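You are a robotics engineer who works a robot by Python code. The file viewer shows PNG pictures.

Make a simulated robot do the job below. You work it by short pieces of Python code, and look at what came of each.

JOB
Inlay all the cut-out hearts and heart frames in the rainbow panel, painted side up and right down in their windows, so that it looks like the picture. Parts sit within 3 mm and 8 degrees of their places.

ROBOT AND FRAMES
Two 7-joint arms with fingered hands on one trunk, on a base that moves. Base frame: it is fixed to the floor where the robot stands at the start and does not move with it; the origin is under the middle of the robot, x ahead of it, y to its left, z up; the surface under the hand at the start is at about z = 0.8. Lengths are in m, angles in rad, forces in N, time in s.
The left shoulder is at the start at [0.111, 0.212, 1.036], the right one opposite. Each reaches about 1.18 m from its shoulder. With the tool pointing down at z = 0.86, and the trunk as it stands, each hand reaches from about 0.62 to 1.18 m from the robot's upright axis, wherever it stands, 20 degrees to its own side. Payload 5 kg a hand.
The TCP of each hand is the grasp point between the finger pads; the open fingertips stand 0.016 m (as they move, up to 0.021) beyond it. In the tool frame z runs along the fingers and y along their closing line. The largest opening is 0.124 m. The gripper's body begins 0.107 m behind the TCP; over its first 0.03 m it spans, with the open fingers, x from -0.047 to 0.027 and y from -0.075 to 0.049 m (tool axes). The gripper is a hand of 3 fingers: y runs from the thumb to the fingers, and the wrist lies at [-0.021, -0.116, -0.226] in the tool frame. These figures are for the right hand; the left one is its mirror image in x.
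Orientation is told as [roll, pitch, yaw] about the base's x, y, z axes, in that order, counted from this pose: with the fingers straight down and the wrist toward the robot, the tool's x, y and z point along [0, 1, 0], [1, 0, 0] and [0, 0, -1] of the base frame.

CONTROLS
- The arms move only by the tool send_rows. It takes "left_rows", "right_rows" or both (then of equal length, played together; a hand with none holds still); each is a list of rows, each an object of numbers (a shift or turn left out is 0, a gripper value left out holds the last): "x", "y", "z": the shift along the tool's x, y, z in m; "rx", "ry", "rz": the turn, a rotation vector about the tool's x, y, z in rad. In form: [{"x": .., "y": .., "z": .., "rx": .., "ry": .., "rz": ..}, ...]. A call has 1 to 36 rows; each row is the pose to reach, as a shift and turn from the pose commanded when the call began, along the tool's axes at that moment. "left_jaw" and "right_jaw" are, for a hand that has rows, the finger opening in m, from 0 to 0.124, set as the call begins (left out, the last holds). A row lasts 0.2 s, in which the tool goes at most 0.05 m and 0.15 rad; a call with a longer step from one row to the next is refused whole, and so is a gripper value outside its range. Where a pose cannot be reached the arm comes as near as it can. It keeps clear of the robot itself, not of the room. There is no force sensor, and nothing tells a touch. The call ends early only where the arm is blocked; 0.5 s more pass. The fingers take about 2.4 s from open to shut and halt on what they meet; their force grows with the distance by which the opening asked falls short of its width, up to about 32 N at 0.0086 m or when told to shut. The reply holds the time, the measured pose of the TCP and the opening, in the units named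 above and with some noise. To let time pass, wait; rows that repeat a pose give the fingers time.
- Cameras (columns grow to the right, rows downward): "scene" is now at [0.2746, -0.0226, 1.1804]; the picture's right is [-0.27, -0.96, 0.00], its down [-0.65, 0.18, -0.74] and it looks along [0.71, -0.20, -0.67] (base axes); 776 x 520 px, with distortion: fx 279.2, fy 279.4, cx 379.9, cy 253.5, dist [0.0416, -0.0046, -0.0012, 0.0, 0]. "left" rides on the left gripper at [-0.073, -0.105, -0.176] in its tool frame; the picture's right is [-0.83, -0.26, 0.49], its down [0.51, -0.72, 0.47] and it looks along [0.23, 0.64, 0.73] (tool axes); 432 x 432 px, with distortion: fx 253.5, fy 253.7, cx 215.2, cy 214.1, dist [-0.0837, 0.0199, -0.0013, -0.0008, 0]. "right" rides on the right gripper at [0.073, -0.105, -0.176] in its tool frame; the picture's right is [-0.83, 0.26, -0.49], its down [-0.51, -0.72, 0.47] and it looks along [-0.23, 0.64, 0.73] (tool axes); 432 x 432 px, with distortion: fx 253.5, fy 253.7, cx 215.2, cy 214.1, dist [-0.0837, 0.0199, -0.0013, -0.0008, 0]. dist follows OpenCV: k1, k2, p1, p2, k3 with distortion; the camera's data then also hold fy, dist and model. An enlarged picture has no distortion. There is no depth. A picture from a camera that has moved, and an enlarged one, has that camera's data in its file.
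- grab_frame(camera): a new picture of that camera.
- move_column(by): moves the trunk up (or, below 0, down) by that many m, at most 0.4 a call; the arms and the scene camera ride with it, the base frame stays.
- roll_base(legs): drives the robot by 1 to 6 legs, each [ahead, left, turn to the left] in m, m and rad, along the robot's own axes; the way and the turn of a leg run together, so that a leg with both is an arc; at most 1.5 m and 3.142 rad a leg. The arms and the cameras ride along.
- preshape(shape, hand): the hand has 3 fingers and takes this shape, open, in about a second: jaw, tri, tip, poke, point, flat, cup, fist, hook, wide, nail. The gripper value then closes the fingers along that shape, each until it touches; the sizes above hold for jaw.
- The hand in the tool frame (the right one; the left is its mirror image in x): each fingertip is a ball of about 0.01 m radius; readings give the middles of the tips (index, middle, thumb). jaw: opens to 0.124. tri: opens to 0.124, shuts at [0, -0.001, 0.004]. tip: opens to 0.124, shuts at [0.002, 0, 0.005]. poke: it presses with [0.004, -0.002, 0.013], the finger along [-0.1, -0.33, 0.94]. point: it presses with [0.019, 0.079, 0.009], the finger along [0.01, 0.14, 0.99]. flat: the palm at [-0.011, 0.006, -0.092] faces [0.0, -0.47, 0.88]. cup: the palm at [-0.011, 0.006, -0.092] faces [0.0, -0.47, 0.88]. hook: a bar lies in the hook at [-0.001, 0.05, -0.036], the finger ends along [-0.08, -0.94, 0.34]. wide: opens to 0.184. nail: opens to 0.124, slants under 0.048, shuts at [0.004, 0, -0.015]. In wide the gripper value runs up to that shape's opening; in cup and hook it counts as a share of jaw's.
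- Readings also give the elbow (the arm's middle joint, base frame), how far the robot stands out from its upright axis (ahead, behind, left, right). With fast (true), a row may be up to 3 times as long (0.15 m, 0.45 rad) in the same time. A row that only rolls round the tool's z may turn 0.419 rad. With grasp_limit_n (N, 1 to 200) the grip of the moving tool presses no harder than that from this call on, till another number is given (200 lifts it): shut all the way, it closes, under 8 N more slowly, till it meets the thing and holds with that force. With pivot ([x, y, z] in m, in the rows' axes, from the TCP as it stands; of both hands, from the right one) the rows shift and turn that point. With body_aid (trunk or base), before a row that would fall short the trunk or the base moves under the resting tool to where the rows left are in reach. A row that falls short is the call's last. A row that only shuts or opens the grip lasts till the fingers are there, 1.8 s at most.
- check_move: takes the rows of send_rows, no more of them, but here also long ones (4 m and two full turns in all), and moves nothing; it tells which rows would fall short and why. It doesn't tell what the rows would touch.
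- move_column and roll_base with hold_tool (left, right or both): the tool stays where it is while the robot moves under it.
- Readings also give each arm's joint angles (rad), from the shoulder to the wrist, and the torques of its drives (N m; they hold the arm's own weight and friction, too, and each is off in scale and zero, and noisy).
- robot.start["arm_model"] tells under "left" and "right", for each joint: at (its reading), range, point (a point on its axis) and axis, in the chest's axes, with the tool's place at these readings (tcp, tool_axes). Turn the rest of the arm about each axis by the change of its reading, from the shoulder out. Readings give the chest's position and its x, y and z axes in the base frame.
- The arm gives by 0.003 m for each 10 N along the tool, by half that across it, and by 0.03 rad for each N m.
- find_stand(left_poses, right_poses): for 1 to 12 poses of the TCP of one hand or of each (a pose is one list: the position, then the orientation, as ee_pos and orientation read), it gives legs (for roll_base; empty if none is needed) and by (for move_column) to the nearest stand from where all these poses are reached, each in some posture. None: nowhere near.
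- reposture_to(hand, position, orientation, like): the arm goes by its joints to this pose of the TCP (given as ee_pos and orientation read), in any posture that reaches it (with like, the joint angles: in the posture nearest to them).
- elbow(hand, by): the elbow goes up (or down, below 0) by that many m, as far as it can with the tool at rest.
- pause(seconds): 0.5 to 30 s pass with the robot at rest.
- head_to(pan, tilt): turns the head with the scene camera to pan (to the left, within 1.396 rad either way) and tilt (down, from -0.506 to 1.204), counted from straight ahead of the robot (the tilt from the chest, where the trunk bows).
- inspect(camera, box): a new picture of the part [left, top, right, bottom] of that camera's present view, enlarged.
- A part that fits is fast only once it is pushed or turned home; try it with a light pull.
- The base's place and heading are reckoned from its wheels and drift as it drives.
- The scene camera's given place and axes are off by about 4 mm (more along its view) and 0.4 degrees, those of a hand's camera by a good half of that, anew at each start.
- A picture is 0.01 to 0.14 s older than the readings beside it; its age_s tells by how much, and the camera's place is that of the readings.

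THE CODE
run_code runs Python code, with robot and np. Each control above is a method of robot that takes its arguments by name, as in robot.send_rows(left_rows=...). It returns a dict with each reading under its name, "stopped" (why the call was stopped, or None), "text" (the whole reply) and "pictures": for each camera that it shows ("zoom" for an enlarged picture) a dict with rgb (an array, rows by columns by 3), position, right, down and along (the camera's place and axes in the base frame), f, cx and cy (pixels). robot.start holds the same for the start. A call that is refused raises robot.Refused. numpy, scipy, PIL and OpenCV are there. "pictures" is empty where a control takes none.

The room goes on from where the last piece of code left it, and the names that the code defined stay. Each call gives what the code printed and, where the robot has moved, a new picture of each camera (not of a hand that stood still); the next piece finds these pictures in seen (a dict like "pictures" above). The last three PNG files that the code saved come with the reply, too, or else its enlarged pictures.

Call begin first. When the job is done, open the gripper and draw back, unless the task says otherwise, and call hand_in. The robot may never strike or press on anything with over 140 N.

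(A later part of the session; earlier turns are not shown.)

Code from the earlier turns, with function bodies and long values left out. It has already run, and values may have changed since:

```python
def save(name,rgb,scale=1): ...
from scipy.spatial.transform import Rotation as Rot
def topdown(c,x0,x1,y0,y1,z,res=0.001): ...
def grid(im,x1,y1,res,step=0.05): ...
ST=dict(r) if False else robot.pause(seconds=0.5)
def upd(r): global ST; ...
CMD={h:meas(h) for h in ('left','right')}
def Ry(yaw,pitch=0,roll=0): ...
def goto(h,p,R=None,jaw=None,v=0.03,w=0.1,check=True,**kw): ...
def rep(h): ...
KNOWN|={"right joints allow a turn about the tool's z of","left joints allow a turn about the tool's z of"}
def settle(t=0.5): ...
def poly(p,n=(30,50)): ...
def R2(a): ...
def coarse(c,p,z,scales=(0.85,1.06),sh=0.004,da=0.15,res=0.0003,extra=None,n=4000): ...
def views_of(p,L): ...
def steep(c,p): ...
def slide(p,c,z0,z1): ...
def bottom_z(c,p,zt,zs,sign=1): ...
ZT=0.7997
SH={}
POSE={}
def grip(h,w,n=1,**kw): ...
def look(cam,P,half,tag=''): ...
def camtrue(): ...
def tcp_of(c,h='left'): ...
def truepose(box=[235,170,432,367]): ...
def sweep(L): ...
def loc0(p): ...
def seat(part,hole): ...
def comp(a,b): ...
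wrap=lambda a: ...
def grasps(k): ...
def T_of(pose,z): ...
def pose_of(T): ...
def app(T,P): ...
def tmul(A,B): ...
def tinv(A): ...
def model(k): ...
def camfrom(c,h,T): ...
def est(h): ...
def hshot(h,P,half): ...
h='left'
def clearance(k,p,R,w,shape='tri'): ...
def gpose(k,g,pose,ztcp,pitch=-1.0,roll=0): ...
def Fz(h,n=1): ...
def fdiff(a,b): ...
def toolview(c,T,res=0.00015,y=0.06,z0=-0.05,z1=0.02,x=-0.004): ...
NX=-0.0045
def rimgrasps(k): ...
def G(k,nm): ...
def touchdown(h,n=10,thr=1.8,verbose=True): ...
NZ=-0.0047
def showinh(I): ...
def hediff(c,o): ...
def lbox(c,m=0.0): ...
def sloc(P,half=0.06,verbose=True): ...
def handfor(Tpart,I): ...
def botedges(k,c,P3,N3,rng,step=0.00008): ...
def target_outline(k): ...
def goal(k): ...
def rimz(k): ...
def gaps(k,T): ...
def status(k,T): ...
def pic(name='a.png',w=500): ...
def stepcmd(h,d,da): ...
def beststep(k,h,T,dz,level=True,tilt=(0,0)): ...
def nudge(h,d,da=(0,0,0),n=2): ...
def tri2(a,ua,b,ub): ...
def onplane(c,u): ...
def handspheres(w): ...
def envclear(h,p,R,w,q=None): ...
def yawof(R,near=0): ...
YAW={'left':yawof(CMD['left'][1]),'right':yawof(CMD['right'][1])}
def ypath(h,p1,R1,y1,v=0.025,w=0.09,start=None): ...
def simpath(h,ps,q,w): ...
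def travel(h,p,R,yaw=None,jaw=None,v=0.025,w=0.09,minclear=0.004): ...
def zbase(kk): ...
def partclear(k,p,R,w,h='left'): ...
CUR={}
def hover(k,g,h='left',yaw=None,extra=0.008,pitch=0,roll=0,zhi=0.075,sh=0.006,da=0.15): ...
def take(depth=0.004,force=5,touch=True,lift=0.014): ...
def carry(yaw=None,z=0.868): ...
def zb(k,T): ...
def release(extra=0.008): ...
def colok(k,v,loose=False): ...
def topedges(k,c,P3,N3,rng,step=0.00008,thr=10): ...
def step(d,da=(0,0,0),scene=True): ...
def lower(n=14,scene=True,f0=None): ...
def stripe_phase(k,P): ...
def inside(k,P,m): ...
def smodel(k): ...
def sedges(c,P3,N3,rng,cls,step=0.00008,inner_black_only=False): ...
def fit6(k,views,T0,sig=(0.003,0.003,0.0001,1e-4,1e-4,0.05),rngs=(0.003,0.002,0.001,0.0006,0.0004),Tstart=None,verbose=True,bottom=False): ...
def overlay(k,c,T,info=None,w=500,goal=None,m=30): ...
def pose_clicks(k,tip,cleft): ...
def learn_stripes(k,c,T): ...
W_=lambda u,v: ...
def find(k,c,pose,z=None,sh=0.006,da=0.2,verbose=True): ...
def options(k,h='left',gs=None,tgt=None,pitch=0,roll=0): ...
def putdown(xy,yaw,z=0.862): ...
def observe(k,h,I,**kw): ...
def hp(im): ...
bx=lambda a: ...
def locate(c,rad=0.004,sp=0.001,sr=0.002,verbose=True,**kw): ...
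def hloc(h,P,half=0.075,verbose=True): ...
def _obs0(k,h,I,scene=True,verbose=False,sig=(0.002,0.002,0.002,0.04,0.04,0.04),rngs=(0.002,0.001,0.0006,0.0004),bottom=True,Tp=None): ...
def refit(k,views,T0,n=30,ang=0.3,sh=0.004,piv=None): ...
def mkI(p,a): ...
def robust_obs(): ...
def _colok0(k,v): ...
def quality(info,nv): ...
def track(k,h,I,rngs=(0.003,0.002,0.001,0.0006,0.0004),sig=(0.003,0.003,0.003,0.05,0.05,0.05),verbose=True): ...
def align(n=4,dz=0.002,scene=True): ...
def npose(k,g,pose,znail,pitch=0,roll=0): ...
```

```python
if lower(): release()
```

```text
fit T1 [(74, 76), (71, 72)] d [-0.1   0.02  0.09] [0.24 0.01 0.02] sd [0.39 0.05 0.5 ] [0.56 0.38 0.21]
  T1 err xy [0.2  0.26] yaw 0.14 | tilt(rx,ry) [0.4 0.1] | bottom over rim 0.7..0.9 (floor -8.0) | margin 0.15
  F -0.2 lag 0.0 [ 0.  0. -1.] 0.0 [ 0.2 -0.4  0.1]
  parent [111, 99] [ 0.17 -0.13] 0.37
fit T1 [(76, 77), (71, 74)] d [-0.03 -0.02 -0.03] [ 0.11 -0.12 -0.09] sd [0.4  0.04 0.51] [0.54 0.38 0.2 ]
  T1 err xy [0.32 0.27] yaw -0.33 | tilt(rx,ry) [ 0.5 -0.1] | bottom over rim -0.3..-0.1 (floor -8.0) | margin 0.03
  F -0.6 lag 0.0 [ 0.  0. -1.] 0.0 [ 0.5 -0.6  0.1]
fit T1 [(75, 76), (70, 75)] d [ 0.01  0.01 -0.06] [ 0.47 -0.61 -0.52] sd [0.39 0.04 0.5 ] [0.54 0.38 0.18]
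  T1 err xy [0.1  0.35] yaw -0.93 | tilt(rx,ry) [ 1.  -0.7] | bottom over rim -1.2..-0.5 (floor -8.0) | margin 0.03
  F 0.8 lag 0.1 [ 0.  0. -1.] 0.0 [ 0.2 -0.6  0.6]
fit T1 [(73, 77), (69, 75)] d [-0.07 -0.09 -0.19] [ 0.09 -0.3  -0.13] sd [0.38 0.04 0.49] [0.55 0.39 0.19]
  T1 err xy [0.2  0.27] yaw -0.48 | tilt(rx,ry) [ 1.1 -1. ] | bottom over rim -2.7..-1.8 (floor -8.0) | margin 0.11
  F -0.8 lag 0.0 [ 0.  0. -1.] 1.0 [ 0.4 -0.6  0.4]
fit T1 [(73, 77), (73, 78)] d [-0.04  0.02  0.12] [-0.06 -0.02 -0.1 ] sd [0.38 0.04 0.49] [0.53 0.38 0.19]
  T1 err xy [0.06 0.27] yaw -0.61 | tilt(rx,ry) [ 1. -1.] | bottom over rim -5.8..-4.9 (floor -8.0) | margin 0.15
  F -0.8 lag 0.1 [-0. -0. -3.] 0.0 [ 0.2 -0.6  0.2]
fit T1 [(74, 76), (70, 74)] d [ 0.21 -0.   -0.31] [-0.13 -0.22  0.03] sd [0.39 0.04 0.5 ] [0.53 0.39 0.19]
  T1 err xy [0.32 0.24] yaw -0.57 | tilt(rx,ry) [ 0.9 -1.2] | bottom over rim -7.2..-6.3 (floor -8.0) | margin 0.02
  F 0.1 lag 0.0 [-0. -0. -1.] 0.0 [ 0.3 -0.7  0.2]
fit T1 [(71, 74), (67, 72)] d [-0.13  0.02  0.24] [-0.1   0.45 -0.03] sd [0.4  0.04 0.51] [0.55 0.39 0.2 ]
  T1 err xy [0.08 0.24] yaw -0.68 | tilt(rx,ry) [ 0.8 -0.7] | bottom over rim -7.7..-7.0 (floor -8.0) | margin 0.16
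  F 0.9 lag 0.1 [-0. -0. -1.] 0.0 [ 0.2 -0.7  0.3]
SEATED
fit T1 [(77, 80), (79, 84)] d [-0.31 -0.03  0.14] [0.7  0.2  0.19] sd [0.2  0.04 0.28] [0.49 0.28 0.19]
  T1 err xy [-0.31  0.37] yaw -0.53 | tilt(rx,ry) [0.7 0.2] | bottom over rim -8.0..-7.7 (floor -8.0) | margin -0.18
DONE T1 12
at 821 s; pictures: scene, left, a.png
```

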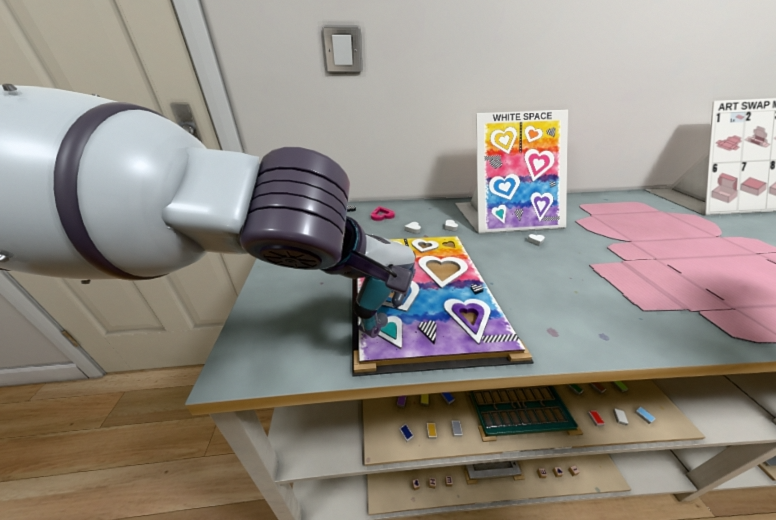

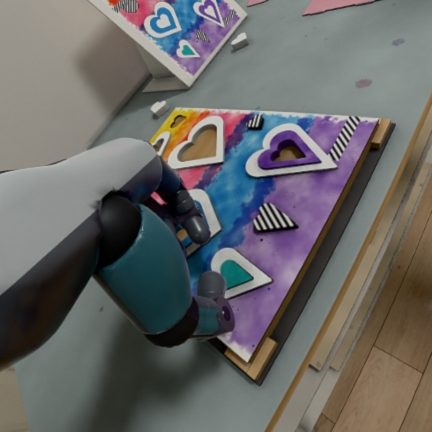

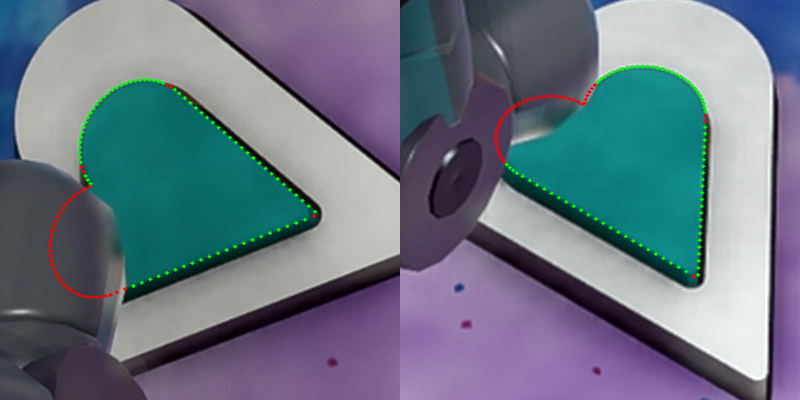

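```python
goto(h,np.r_[CMD[h][0][:2],0.875],v=0.012); travel(h,[0.92,0.02,0.875],Ry(60),60,jaw=0.017)
g=G('P1','Rthumbin'); g['dyaw']=1
hover('P1',g,yaw=66,zhi=0.06); take(force=8,depth=0.0045,touch=False)
```

```text
clear [(73.8, 'S1'), (69.6, 'P2'), (37.5, 'S1'), (18.4, 'S1')] [0.047 0.086]
fit P1 [(108, 128)] d [-0.1   0.08 -0.06] [-0.    0.    0.04] sd [0.05 0.07 0.1 ] [0.01 0.01 0.15]
moved [ 0.8 -1.4] -0.1 dz -0.8 inl 125
width 0.0023 [[-0.0071, 0.0096, -0.0135], [0.0133, -0.0042, -0.0711], [-0.0038, -0.0134, -0.0158]] F 0.7
fit P1 [(106, 110)] d [-1.54  0.23 -0.13] [-0.4   0.02 -4.33] sd [0.08 0.19 0.33] [0.31 0.46 0.27]
  inhand [ -2.64 -23.16   2.71] [ 3.9000e-01 -1.1000e-01  1.2486e+02]
fit P1 [(104, 105)] d [ 0.63 -0.37 -0.55] [1.78 2.51 0.82] sd [0.08 0.19 0.36] [0.37 0.47 0.25]
  inhand [ -1.74 -23.15   3.6 ] [ -3.75  -4.53 124.34]
width 0.0024 part bottom z 12.2
at 840 s; pictures: scene, left, a.png
```

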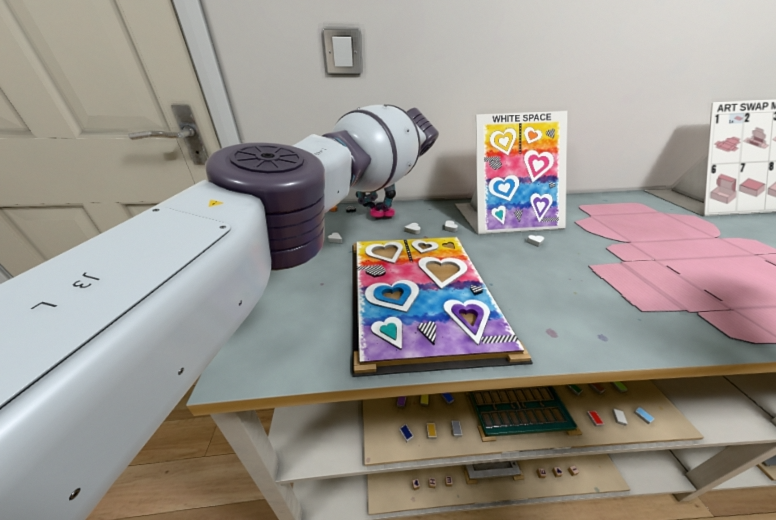

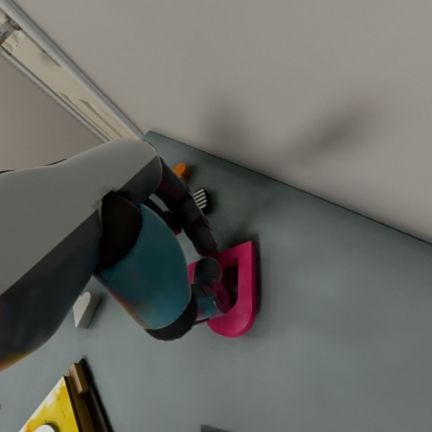

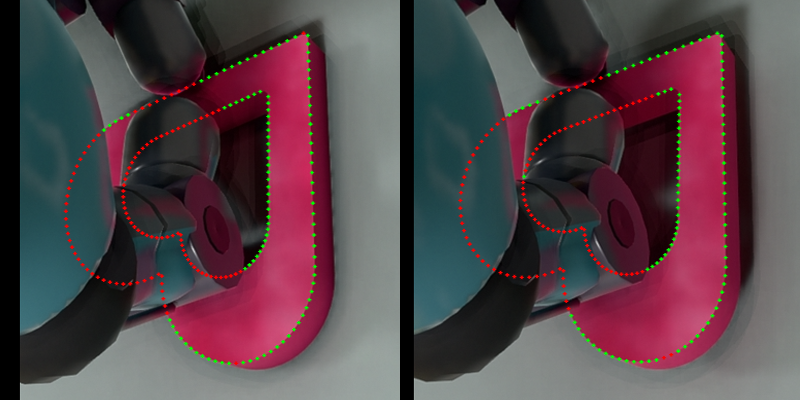

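```python
goto(h,CMD[h][0]+[-0.02,0,0.035],v=0.008); goto(h,np.r_[0.88,0.0,0.865],v=0.012)
carry(yaw=-135); align()
```

```text
put at [ 0.733 -0.154  0.841] [  -5.9    0.5 -133.7]
Traceback (most recent call last):
  File "code85", line 2, in <module>
    carry(yaw=-135); align()
    ~~~~~^^^^^^^^^^
  File "code48", line 5, in carry
    travel(h,np.r_[p[:2],max(z,p[2])]-OFF[h],R,yaw,v=0.02,w=0.07); settle()
    ~~~~~~^^^^^^^^^^^^^^^^^^^^^^^^^^^^^^^^^^^^^^^^^^^^^^^^^^^^^^^
  File "code46", line 39, in travel
    if not ok2: raise RuntimeError('unreachable (model ok=%s): '%ok+t)
                ^^^^^^^^^^^^^^^^^^^^^^^^^^^^^^^^^^^^^^^^^^^^^^^^^^^^^^
RuntimeError: unreachable (model ok=True): left hand would fall short: row 32, 33, 34, 35, 36 (row 32: joint 3, 7 at its end (1 is at the shoulder); short by 0.003 m and 2.059 rad; another posture of the arm reaches the last pose; with body_aid the robot looks for a place from which the rows are in reach)
left fingertips at the last pose, as now bent (base frame): [[0.722, -0.157, 0.883], [0.749, -0.166, 0.938], [0.742, -0.143, 0.886]]
at 846 s; pictures: scene, left
```

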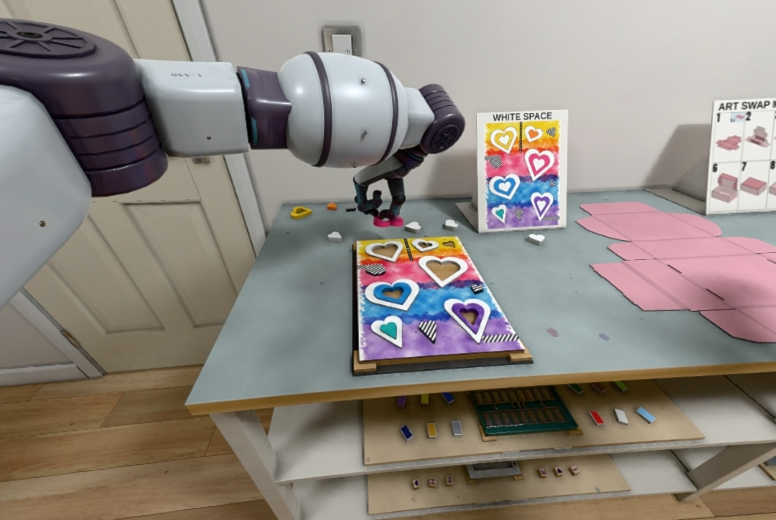

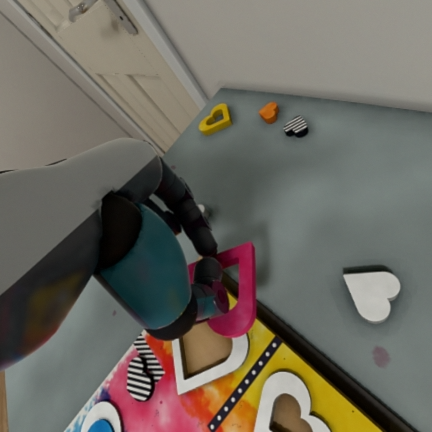

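```python
_travel=travel
def travel(h,p,R,yaw=None,jaw=None,v=0.025,w=0.09,minclear=0.004):
    y0=yawof(CMD[h][1],YAW[h]); y1=yawof(R,YAW[h] if yaw is None else yaw)
    if abs(y1-y0)>150:
        _travel(h,(CMD[h][0]+np.array(p))/2,Ry((y0+y1)/2),(y0+y1)/2,jaw,v,w,minclear)
    _travel(h,p,R,y1,jaw,v,w,minclear)
carry(yaw=-135); align()
```

```text
put at [ 0.733 -0.154  0.841] [  -5.9    0.5 -133.7]
fit P1 [(106, 111)] d [-0.31 -0.31 -1.49] [-4.08 -5.38 -0.2 ] sd [0.08 0.24 0.56] [0.45 0.57 0.24]
  inhand [ -0.34 -22.84   4.88] [ -6.94 -10.5  124.7 ]
locate: few 0
fit P1 [(0, 0), (120, 126), (0, 0), (57, 57)] d [0.17 0.35 2.16] [ 1.64 -3.84 -0.94] sd [0.71 0.2  0.51] [0.13 0.15 0.14]
  P1 err xy [0.91 0.64] yaw -0.92 | tilt(rx,ry) [ 1.6 -3.8] | bottom over rim 13.6..18.7 (floor -8.0) | margin -0.67
  step [  0.  -1. -11.] [-1.5 -4.   1.5] -> margin 0.11
locate: few 0
fit P1 [(0, 0), (125, 128), (0, 0), (52, 54)] d [-0.24  0.48  0.05] [-0.4   0.7   0.69] sd [0.81 0.22 0.61] [0.13 0.15 0.15]
  P1 err xy [-0.12  0.32] yaw 1.25 | tilt(rx,ry) [-0.7  0.7] | bottom over rim 3.0..4.1 (floor -8.0) | margin -0.28
  step [ 0.  0. -2.] [ 0.  1. -1.] -> margin 0.06
  (poor fit 0.65)
  (poor fit 0.66)
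  (poor fit 0.69)
locate: few 0
fit P1 [(0, 0), (33, 48), (0, 0), (9, 16)] d [-0.45  1.32 -1.05] [-0.73  1.83  0.04] sd [1.24 0.38 0.96] [0.34 0.31 0.3 ]
  P1 err xy [-0.55  0.88] yaw 0.09 | tilt(rx,ry) [-0.7  1.8] | bottom over rim -0.2..2.2 (floor -8.0) | margin -0.64
Traceback (most recent call last):
  File "code86", line 7, in <module>
    carry(yaw=-135); align()
                     ~~~~~^^
  File "code82", line 20, in align
    if a<60 or q<0.78: pic(); raise RuntimeError('poor fit %d %.2f'%(a,q))
                              ^^^^^^^^^^^^^^^^^^^^^^^^^^^^^^^^^^^^^^^^^^^^
RuntimeError: poor fit 33 0.69
at 865 s; pictures: scene, left, a.png
```

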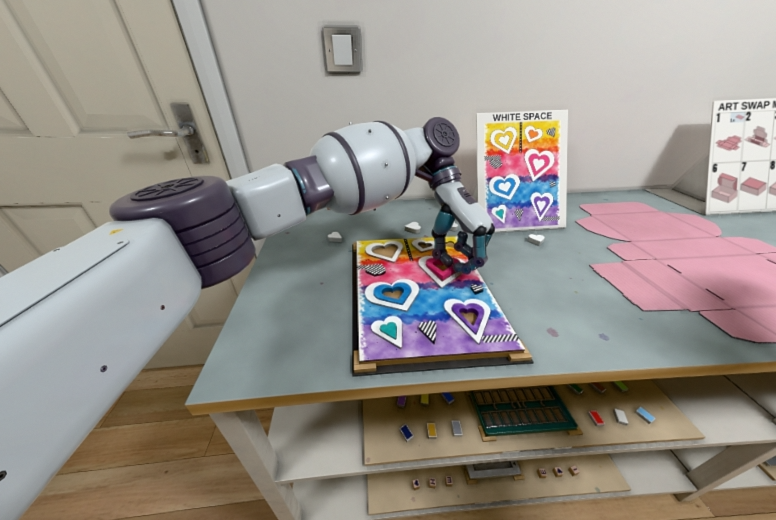

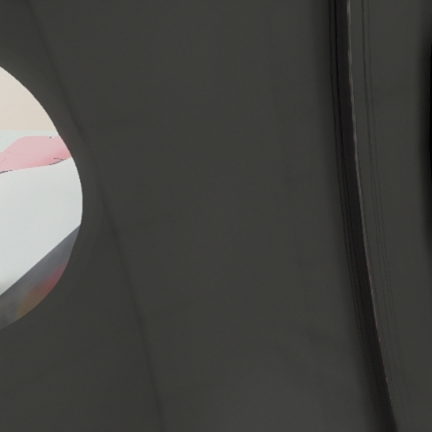

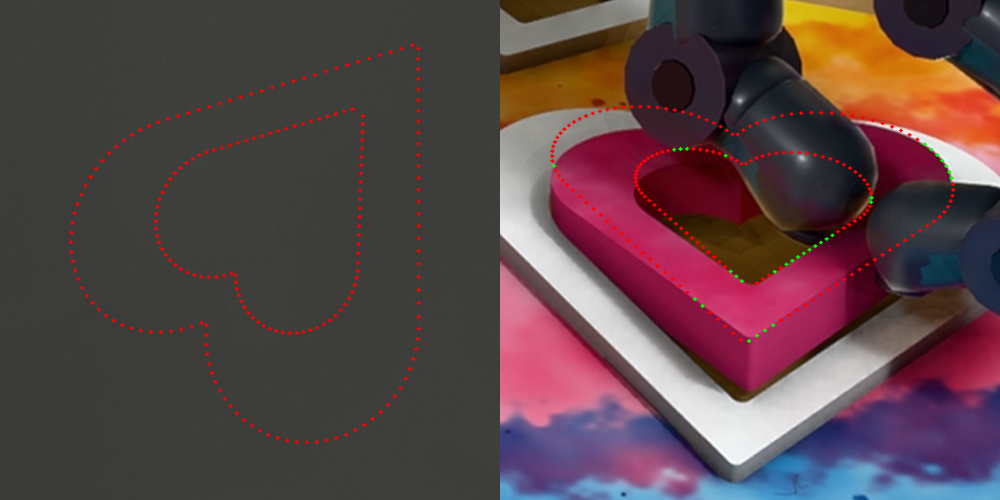

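```python
print(ST['left_elbow'],ST['left_joint angles'],ST['left_joint torques'])
goto(h,CMD[h][0]+[0,0,0.014],v=0.003); settle()
r=upd(robot.elbow(hand='left',by=0.12)); print(r['stopped'],[l for l in r['text'].split('\n') if l.split(':')[0] not in KNOWN]); settle(); rep(h); print(ST['left_elbow'])
```

```text
[0.5923, 0.2294, 1.0063] [2.192, 0.108, -1.442, 1.068, 2.203, -1.688, -1.215] [68.05, -0.43, 16.55, 2.98, 0.99, -0.28, 0.14]
None []
left p [ 0.7323 -0.1541  0.8447] rpy [ -14.2   -3.4 -132.9] err mm [-0.2 -0.8  1.2] deg [-0.1   0.22  0.12] w 0.0 q [2.498, 0.058, -2.009, 1.063, 2.738, -1.494, -1.463] chest [0.0955, -0.0, 1.0445]
[0.5817, 0.209, 1.135]
at 869 s; pictures: scene, left
```

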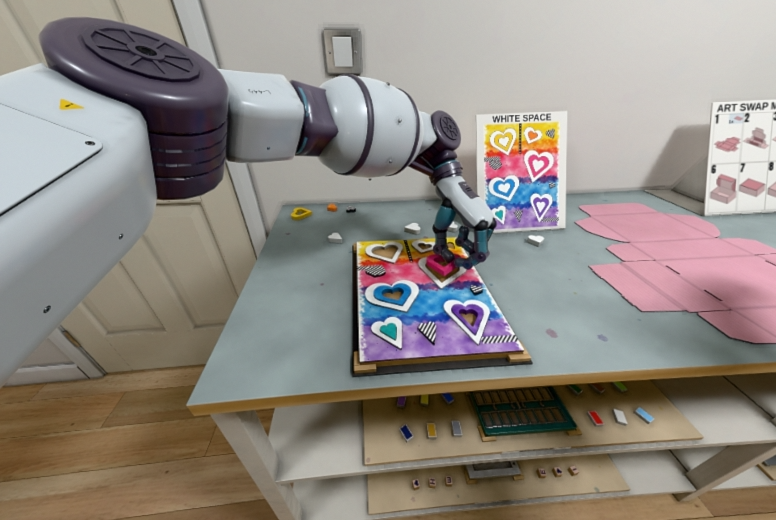

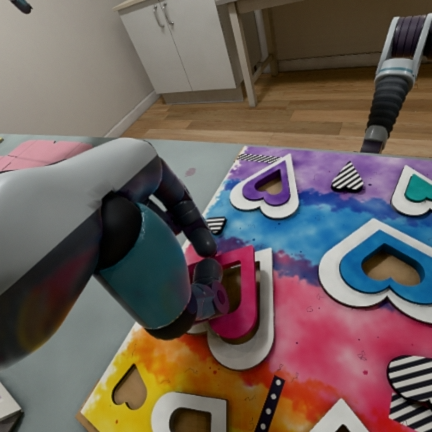

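```python
k='P1'; T=robust_obs(); pic(); print(ST['left_fingertips'])
```

```text
fit P1 [(111, 117), (118, 123), (10, 10), (52, 54)] d [ 0.88 -1.34 -3.44] [-6.01  5.87  1.49] sd [0.04 0.03 0.04] [0.11 0.1  0.11]
  P1 err xy [-1.04 -1.28] yaw 1.62 | tilt(rx,ry) [-6.8  7.6] | bottom over rim 5.4..16.8 (floor -8.0) | margin -1.57
  inhand [  0.06 -22.57   7.01] [-13.2   -6.75 125.17]
[[-0.0062, 0.0094, -0.0139], [0.0133, -0.0042, -0.0711], [-0.0033, -0.014, -0.0164]]
at 869 s; pictures: a.png
```

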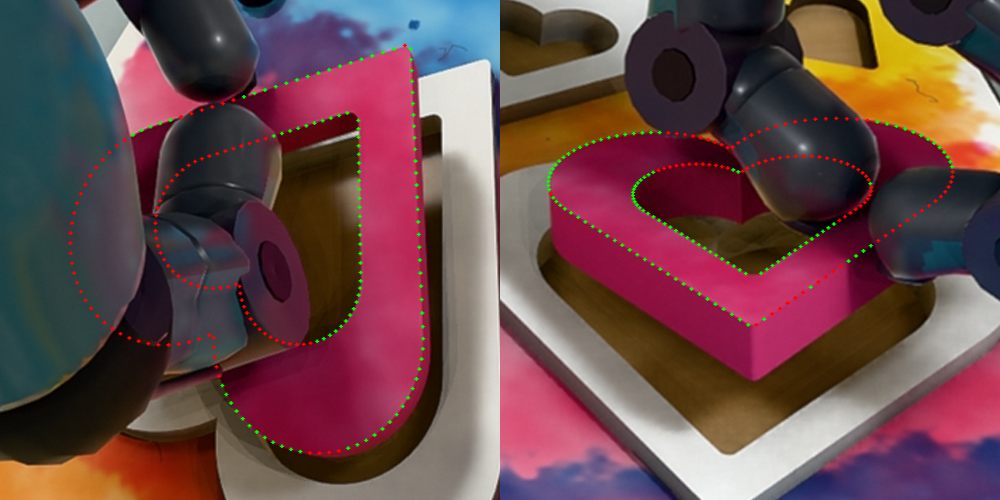

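```python
m,d,da=beststep(k,h,T,0.003); p,R=stepcmd(h,d,da); goto(h,p,R,v=0.004,w=0.04); settle(); T=robust_obs(); pic()
```

```text
step [  0.   1. -13.] [ 1.  10.  -1.5] -> margin 0.16
fit P1 [(111, 117), (135, 137), (7, 7), (50, 54)] d [ 0.04  0.1  -0.3 ] [-0.55  0.6   0.06] sd [0.05 0.03 0.05] [0.12 0.1  0.1 ]
  P1 err xy [0.06 0.46] yaw -0.04 | tilt(rx,ry) [-0.7  0.6] | bottom over rim 2.0..3.1 (floor -8.0) | margin -0.01
  inhand [  0.08 -22.48   7.31] [-13.84  -6.25 125.11]
at 871 s; pictures: scene, left, a.png
```

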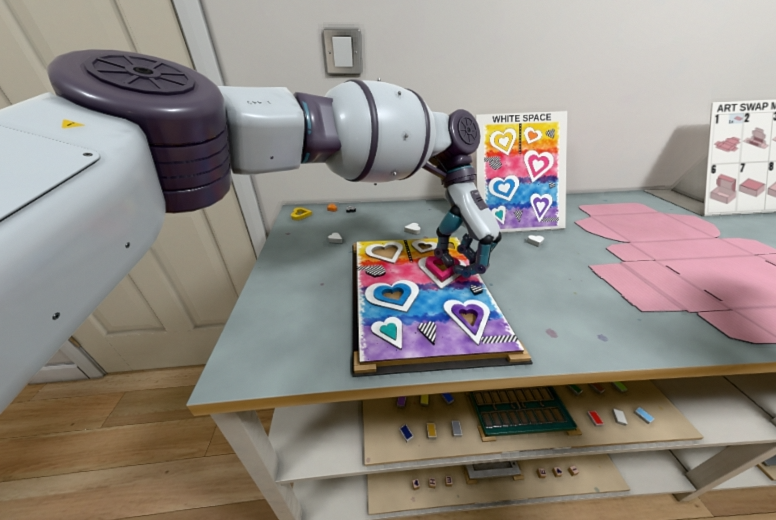

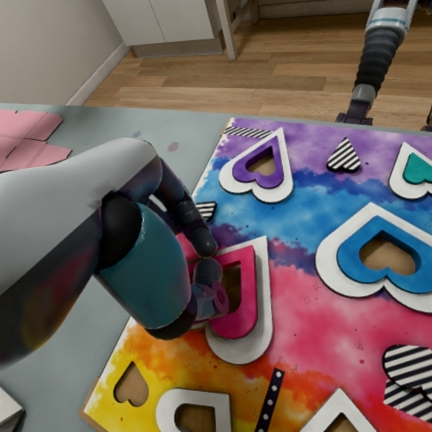

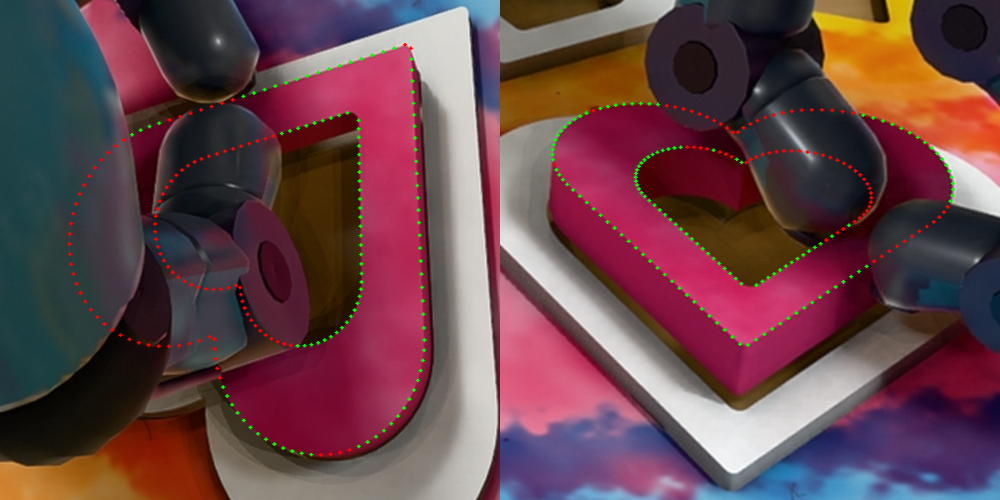

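```python
if lower(): release(extra=0.006)
```

```text
fit P1 [(110, 118), (128, 138)] d [ 0.03 -0.01  0.  ] [-0.01 -0.03 -0.02] sd [0.05 0.03 0.05] [0.12 0.11 0.1 ]
  P1 err xy [0.01 0.8 ] yaw -0.04 | tilt(rx,ry) [-0.7  0.6] | bottom over rim 0.8..1.9 (floor -8.0) | margin -0.34
  F -0.9 lag 0.0 [ 0.  0. -1.] 0.0 [ 0.2  0.6 -0. ]
fit P1 [(111, 117), (131, 137)] d [ 0.01  0.02 -0.02] [-0.03  0.07  0.02] sd [0.05 0.03 0.05] [0.13 0.11 0.1 ]
  P1 err xy [ 0.67 -1.08] yaw -0.04 | tilt(rx,ry) [-0.8  0.6] | bottom over rim 1.3..2.6 (floor -8.0) | margin -0.86
  F 0.5 lag 0.0 [ 0. -1.  0.] 0.0 [ 0.9 -0.3  0.6]
fit P1 [(112, 119), (125, 137)] d [0.01 0.01 0.05] [-0.    0.   -0.01] sd [0.05 0.03 0.05] [0.12 0.11 0.1 ]
  P1 err xy [-0.41  0.27] yaw -0.01 | tilt(rx,ry) [-0.8  0.7] | bottom over rim 0.3..1.4 (floor -8.0) | margin -0.00
  F -0.2 lag 0.0 [-1.  1. -1.] 0.0 [0.8 0.  0.5]
fit P1 [(111, 120), (134, 138)] d [-0.01 -0.02 -0.12] [-0.03  0.05 -0.02] sd [0.05 0.03 0.05] [0.12 0.11 0.1 ]
  P1 err xy [-0.43  0.2 ] yaw -0.06 | tilt(rx,ry) [-0.8  0.7] | bottom over rim -1.0..0.2 (floor -8.0) | margin 0.07
  F 0.2 lag 0.0 [ 0.  0. -1.] 0.0 [ 0.8 -0.   0.4]
fit P1 [(114, 121), (120, 136)] d [0.   0.02 0.11] [ 0.02 -0.08  0.05] sd [0.05 0.03 0.06] [0.13 0.13 0.11]
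  P1 err xy [-0.39  0.24] yaw -0.01 | tilt(rx,ry) [-0.8  0.6] | bottom over rim -2.0..-0.9 (floor -8.0) | margin 0.03
  F -0.6 lag 0.1 [ 0.  0. -1.] 0.0 [0.9 0.  0.2]
fit P1 [(117, 121), (131, 133)] d [ 0.06 -0.06 -0.01] [ 0.84  0.94 -0.05] sd [0.05 0.03 0.05] [0.12 0.11 0.1 ]
  P1 err xy [-0.45  0.25] yaw -0.07 | tilt(rx,ry) [0.1 1.6] | bottom over rim -3.1..-1.1 (floor -8.0) | margin 0.01
  F 0.0 lag 0.7 [ 0.  0. -1.] 0.0 [ 0.9 -0.1  0.3]
  caught, side step [ 1. -0.  0.]
  parent [100, 124] [ 0.54 -0.02] -0.38
fit P1 [(112, 118), (128, 132)] d [ 0.23 -0.37  0.4 ] [ 0.36 -1.12 -0.82] sd [0.05 0.03 0.05] [0.12 0.11 0.1 ]
  P1 err xy [0.28 0.  ] yaw -0.49 | tilt(rx,ry) [0.4 0.5] | bottom over rim -2.3..-1.5 (floor -8.0) | margin 0.04
  F -0.3 lag 0.0 [ 1. -0.  0.] 0.0 [ 0.7 -0.   0.3]
fit P1 [(114, 121), (132, 137)] d [ 0.01 -0.02 -0.01] [ 0.02 -0.04 -0.07] sd [0.05 0.03 0.05] [0.12 0.11 0.1 ]
  P1 err xy [-0.03  0.09] yaw -0.02 | tilt(rx,ry) [0.5 0.4] | bottom over rim -3.4..-2.5 (floor -8.0) | margin 0.33
  F -0.4 lag 0.0 [ 0.  0. -1.] 0.5 [ 0.6 -0.1  0.3]
fit P1 [(113, 121), (125, 134)] d [-0.03  0.02  0.14] [ 0.02 -0.1   0.04] sd [0.05 0.03 0.06] [0.13 0.12 0.1 ]
  P1 err xy [0.16 0.23] yaw 0.01 | tilt(rx,ry) [0.5 0.3] | bottom over rim -6.0..-5.2 (floor -8.0) | margin 0.11
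  F 0.1 lag 0.1 [ 0. -0. -3.] 0.0 [0.8 0.1 0.5]
fit P1 [(114, 121), (122, 135)] d [ 0.02 -0.01 -0.03] [ 0.02 -0.01 -0.01] sd [0.05 0.03 0.06] [0.13 0.13 0.11]
  P1 err xy [0.22 0.24] yaw -0.02 | tilt(rx,ry) [0.5 0.3] | bottom over rim -7.3..-6.6 (floor -8.0) | margin 0.07
  F -0.6 lag 0.0 [-0. -0. -1.] 0.0 [0.9 0.1 0.2]
SEATED
fit P1 [(121, 127), (200, 204)] d [ 0.21  0.15 -0.09] [ 0.06 -0.02  0.25] sd [0.04 0.03 0.05] [0.12 0.09 0.09]
  P1 err xy [0.32 0.23] yaw 0.23 | tilt(rx,ry) [ 0.1 -0. ] | bottom over rim -8.1..-8.1 (floor -8.0) | margin -0.06
DONE P1 13
at 882 s; pictures: scene, left, a.png
```

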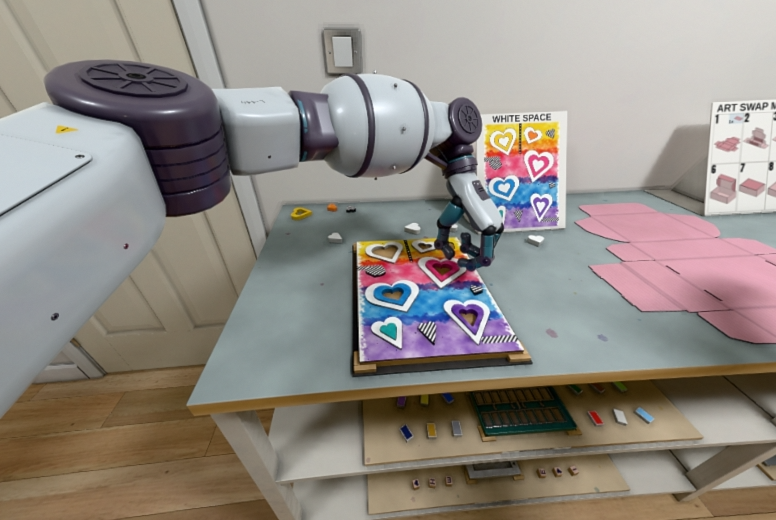

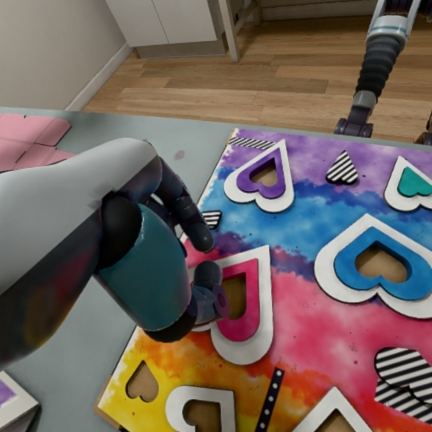

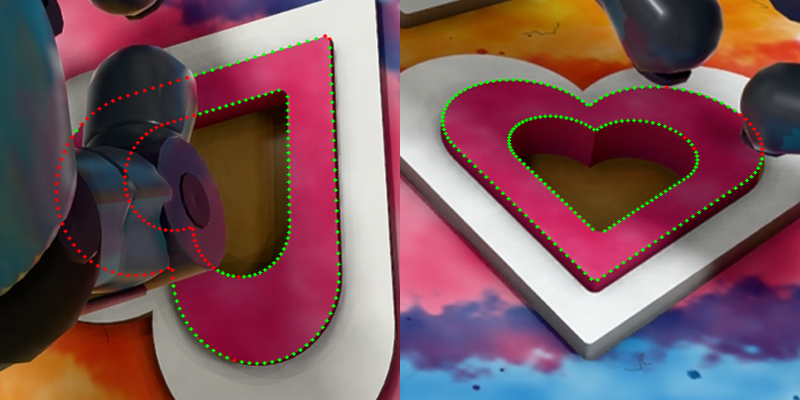

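```python
goto(h,np.r_[CMD[h][0][:2],0.88],v=0.012); travel(h,[0.80,-0.02,0.88],Ry(-40),-40); travel(h,[0.94,0.2,0.875],Ry(45),45,jaw=0.016)
hover('Y1','Lindexin',yaw=50,zhi=0.06,extra=0.007); rep(h)
take(force=8,depth=0.0048-(CUR['T'][0][2]-ZT)*0.6,touch=False)
```

```text
clear [(62.9, 'O1'), (69.0, 'O1'), (71.6, 'O1'), (84.7, 'O1')] [0.032 0.3  ]
fit Y1 [(153, 154)] d [ 0.04  0.1  -0.  ] [-0.    0.    0.03] sd [0.04 0.08 0.09] [0.01 0.01 0.15]
moved [ 0.7 -0.5] 0.1 dz -0.0 inl 150
left p [1.0287 0.2228 0.8229] rpy [-0.3 -0.1 52.1] err mm [-1.  -0.6 -0.8] deg [-0.13 -0.26 -0.  ] w 0.0144 q [2.494, 0.377, -2.037, 1.054, 1.297, -1.361, 1.637] chest [0.0963, 0.0007, 1.043]
width 0.0013 [[-0.0057, 0.0087, -0.0144], [0.0132, -0.0029, -0.0709], [-0.0027, -0.0138, -0.0164]] F -1.1
fit Y1 [(117, 120)] d [-0.81 -1.18 -1.11] [-0.34  0.53  0.76] sd [0.09 0.32 0.39] [0.29 0.23 0.17]
  inhand [-6.02 16.4   2.62] [ 0.57  0.29 43.39]
fit Y1 [(110, 111)] d [ 0.02  0.1  -0.14] [ 0.02  0.11 -0.05] sd [0.08 0.3  0.38] [0.31 0.23 0.18]
  inhand [-6.81 15.87  3.58] [ 2.73  0.57 39.01]
width 0.0008 part bottom z 11.9
at 907 s; pictures: scene, left, a.png
```

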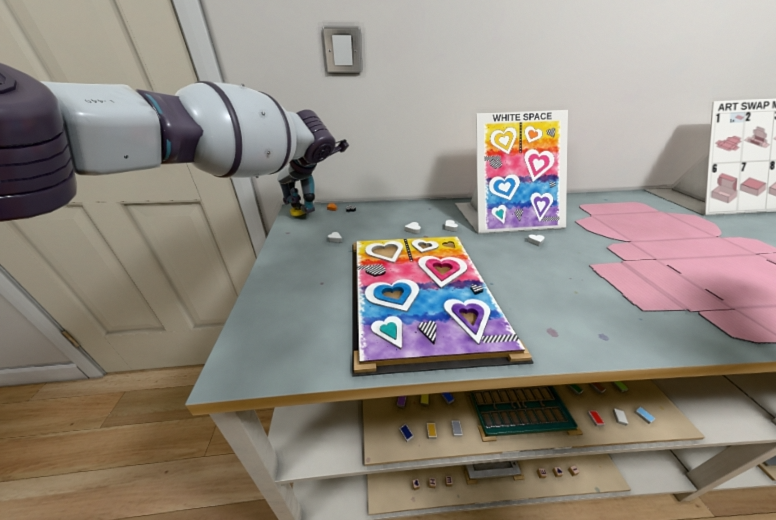

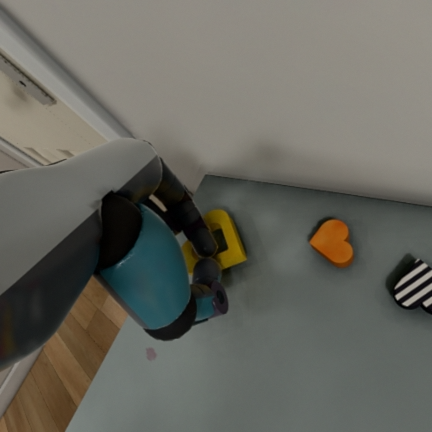

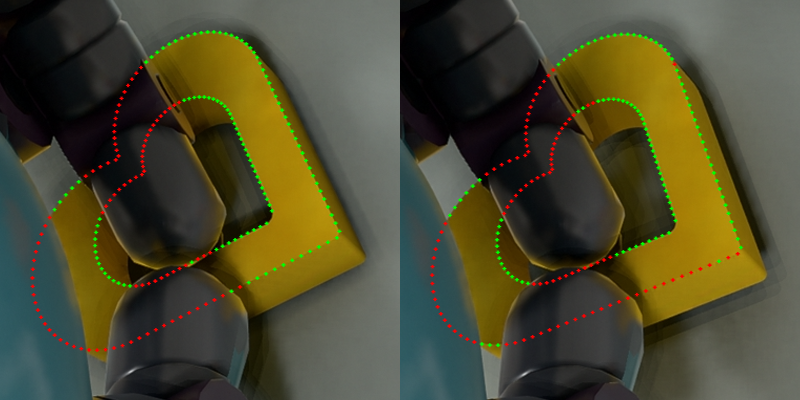

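```python
ims=[]
c=hshot(h,np.r_[POSE['O1'][:2],0.81],0.025); T,info=find('O1',c,POSE['O1']); print(pose_of(T)-POSE['O1']); POSE['O1']=pose_of(T); ims.append(overlay('O1',c,T,info[0],w=300))
cw=hshot(h,[1.09,0.13,0.8],0.07); save('c.png',grid(topdown(cw,1.04,1.16,0.06,0.2,ZT,0.0003),1.16,0.2,0.0003,0.02))
goto(h,CMD[h][0]+[-0.02,-0.01,0.03],v=0.008)
carry(yaw=-21); align()
```

```text
fit O1 [(117, 120)] d [ 0.1   0.08 -0.03] [-0.    0.    0.09] sd [0.05 0.05 0.1 ] [0.01 0.01 0.27]
[ 0.0014705  -0.00106774  0.00020899]
put at [ 0.805 -0.005  0.84 ] [ -1.8  -2.2 -20.4]
fit Y1 [(115, 116)] d [ 0.22 -0.06 -0.23] [ 0.96 -2.11  0.91] sd [0.37 0.04 0.44] [0.26 0.31 0.21]
  inhand [-6.48 16.4   3.81] [ 2.96 -1.78 39.81]
fit Y1 [(103, 106), (90, 91), (31, 33), (37, 41)] d [ 0.08  0.01 -0.06] [-0.09 -0.2   0.08] sd [0.11 0.03 0.11] [0.2  0.12 0.14]
  Y1 err xy [-0.64 -0.86] yaw 0.04 | tilt(rx,ry) [-0.  -0.5] | bottom over rim 13.4..13.9 (floor -8.0) | margin -0.57
  step [  1.   1. -12.] [ 0.   0.  -0.5] -> margin 0.10
fit Y1 [(103, 104), (90, 93), (45, 46), (43, 50)] d [-0.05 -0.03  0.01] [ 0.21 -0.06 -0.07] sd [0.11 0.03 0.1 ] [0.17 0.1  0.13]
  Y1 err xy [0.28 0.78] yaw -0.50 | tilt(rx,ry) [ 0.2 -0.4] | bottom over rim 1.3..1.8 (floor -8.0) | margin -0.31
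  step [ 0. -1.  0.] [0.  0.  0.5] -> margin 0.03
fit Y1 [(101, 106), (88, 91), (51, 52), (43, 48)] d [-0.06  0.03  0.08] [-0.02  0.04  0.04] sd [0.11 0.03 0.1 ] [0.16 0.1  0.13]
  Y1 err xy [ 0.35 -0.13] yaw 0.04 | tilt(rx,ry) [ 0.2 -0.3] | bottom over rim 1.3..1.7 (floor -8.0) | margin 0.06
  step [0. 0. 0.] [0. 0. 0.] -> margin 0.06
at 920 s; pictures: scene, left, c.png, a.png
```

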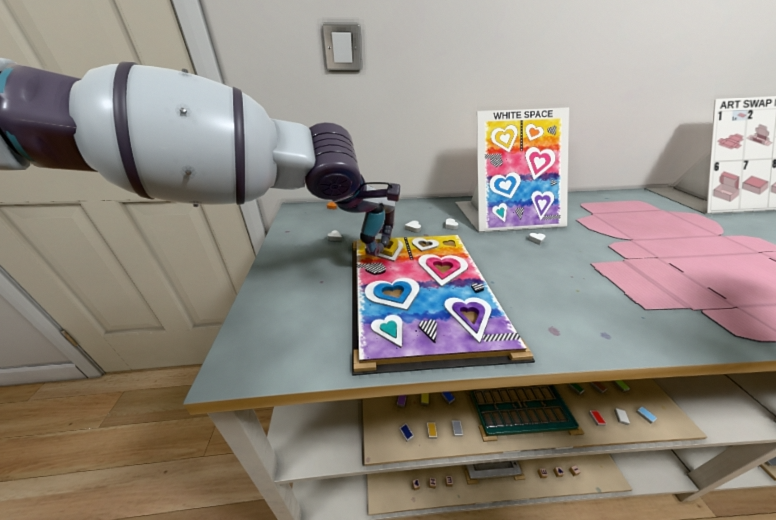

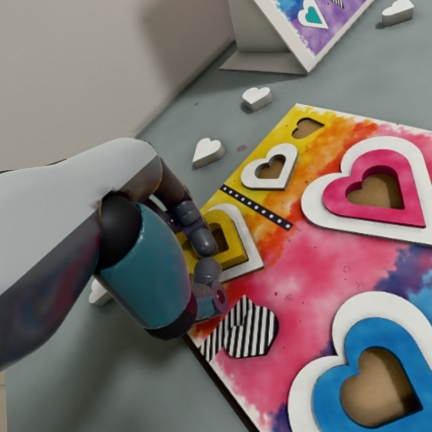

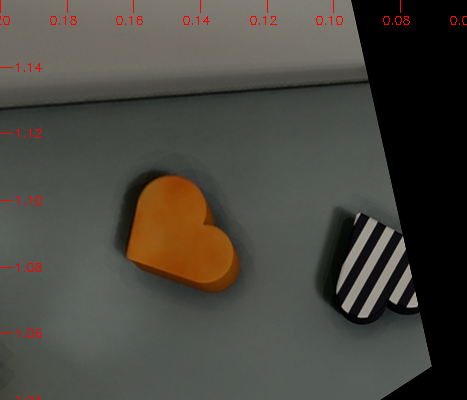

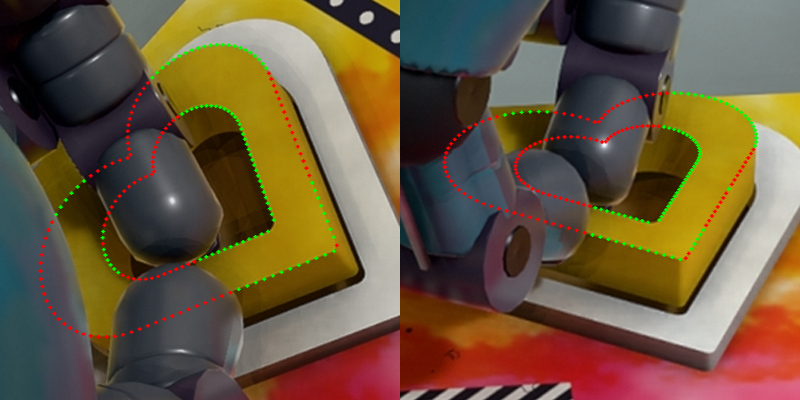

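```python
if lower(): release(extra=0.006)
```

```text
fit Y1 [(100, 106), (91, 92)] d [ 0.09  0.   -0.06] [ 0.06 -0.07  0.  ] sd [0.12 0.03 0.11] [0.18 0.12 0.14]
  Y1 err xy [ 0.51 -0.04] yaw 0.05 | tilt(rx,ry) [ 0.3 -0.4] | bottom over rim 0.2..0.7 (floor -8.0) | margin -0.04
  F -0.2 lag 0.0 [ 0.  0. -1.] 0.0 [-0.1  0.  -0.2]
fit Y1 [(105, 109), (89, 90)] d [-0.02  0.01  0.05] [ 0.04 -0.01  0.01] sd [0.12 0.03 0.11] [0.18 0.12 0.14]
  Y1 err xy [ 0.55 -0.01] yaw 0.04 | tilt(rx,ry) [ 0.3 -0.4] | bottom over rim -0.9..-0.4 (floor -8.0) | margin -0.07
  F 0.2 lag 0.1 [ 0.  0. -1.] 0.0 [-0.1  0.  -0.4]
  parent [96, 102] [0.27 0.01] -0.14
fit Y1 [(104, 109), (96, 98)] d [-0.08 -0.   -0.02] [ 1.13 -0.81  0.12] sd [0.12 0.03 0.11] [0.19 0.12 0.14]
  Y1 err xy [0.33 0.15] yaw 0.30 | tilt(rx,ry) [ 1.4 -1.2] | bottom over rim -2.4..-0.4 (floor -8.0) | margin 0.00
  F -0.6 lag 0.8 [ 0.  0. -1.] 0.0 [-0.1 -0.  -0.2]
  caught, side step [-1. -1.  0.]
fit Y1 [(108, 115), (106, 107)] d [ 0.08  0.   -0.13] [ 0.31 -0.04  0.11] sd [0.12 0.03 0.11] [0.17 0.12 0.14]
  Y1 err xy [-0.22 -0.48] yaw 0.27 | tilt(rx,ry) [ 1.8 -1.3] | bottom over rim -2.6..-0.3 (floor -8.0) | margin -0.07
  F -0.1 lag 0.0 [-1. -1.  0.] 0.0 [ 0.2  0.1 -0.1]
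fit Y1 [(112, 118), (89, 93)] d [0.   0.04 0.15] [-1.04  0.6  -0.02] sd [0.12 0.03 0.11] [0.18 0.11 0.14]
  Y1 err xy [-0.26 -0.5 ] yaw 0.24 | tilt(rx,ry) [ 0.7 -0.7] | bottom over rim -2.7..-1.7 (floor -8.0) | margin -0.11
  F 0.6 lag 0.0 [ 0.  0. -1.] 0.0 [0.2 0.3 0.1]
fit Y1 [(103, 107), (91, 100)] d [-0.05  0.23  0.15] [-1.41  0.41  0.07] sd [0.13 0.03 0.12] [0.19 0.12 0.15]
  Y1 err xy [-0.17 -0.56] yaw 0.33 | tilt(rx,ry) [-0.7 -0.2] | bottom over rim -5.6..-4.8 (floor -8.0) | margin -0.17
  F -0.4 lag 0.1 [ 0.  0. -3.] 0.0 [ 0.4  0.3 -0.1]
fit Y1 [(96, 99), (94, 99)] d [0.03 0.23 0.18] [-1.19  0.69  0.09] sd [0.13 0.03 0.11] [0.17 0.11 0.15]
  Y1 err xy [-0.17 -0.61] yaw 0.46 | tilt(rx,ry) [-1.9  0.5] | bottom over rim -7.9..-5.8 (floor -8.0) | margin -0.26
  F 0.1 lag 0.7 [ 0.  0. -2.] 0.0 [0.5 0.2 0.2]
SEATED
  parent [109, 146] [0.27 0.08] -0.14
fit Y1 [(147, 149), (160, 167)] d [0.56 0.24 0.01] [ 0.12  0.03 -0.02] sd [0.08 0.03 0.08] [0.13 0.1  0.12]
  Y1 err xy [ 0.11 -0.43] yaw 0.59 | tilt(rx,ry) [0.1 0. ] | bottom over rim -8.1..-7.9 (floor -8.0) | margin -0.05
DONE Y1 14
at 929 s; pictures: scene, left, a.png
```

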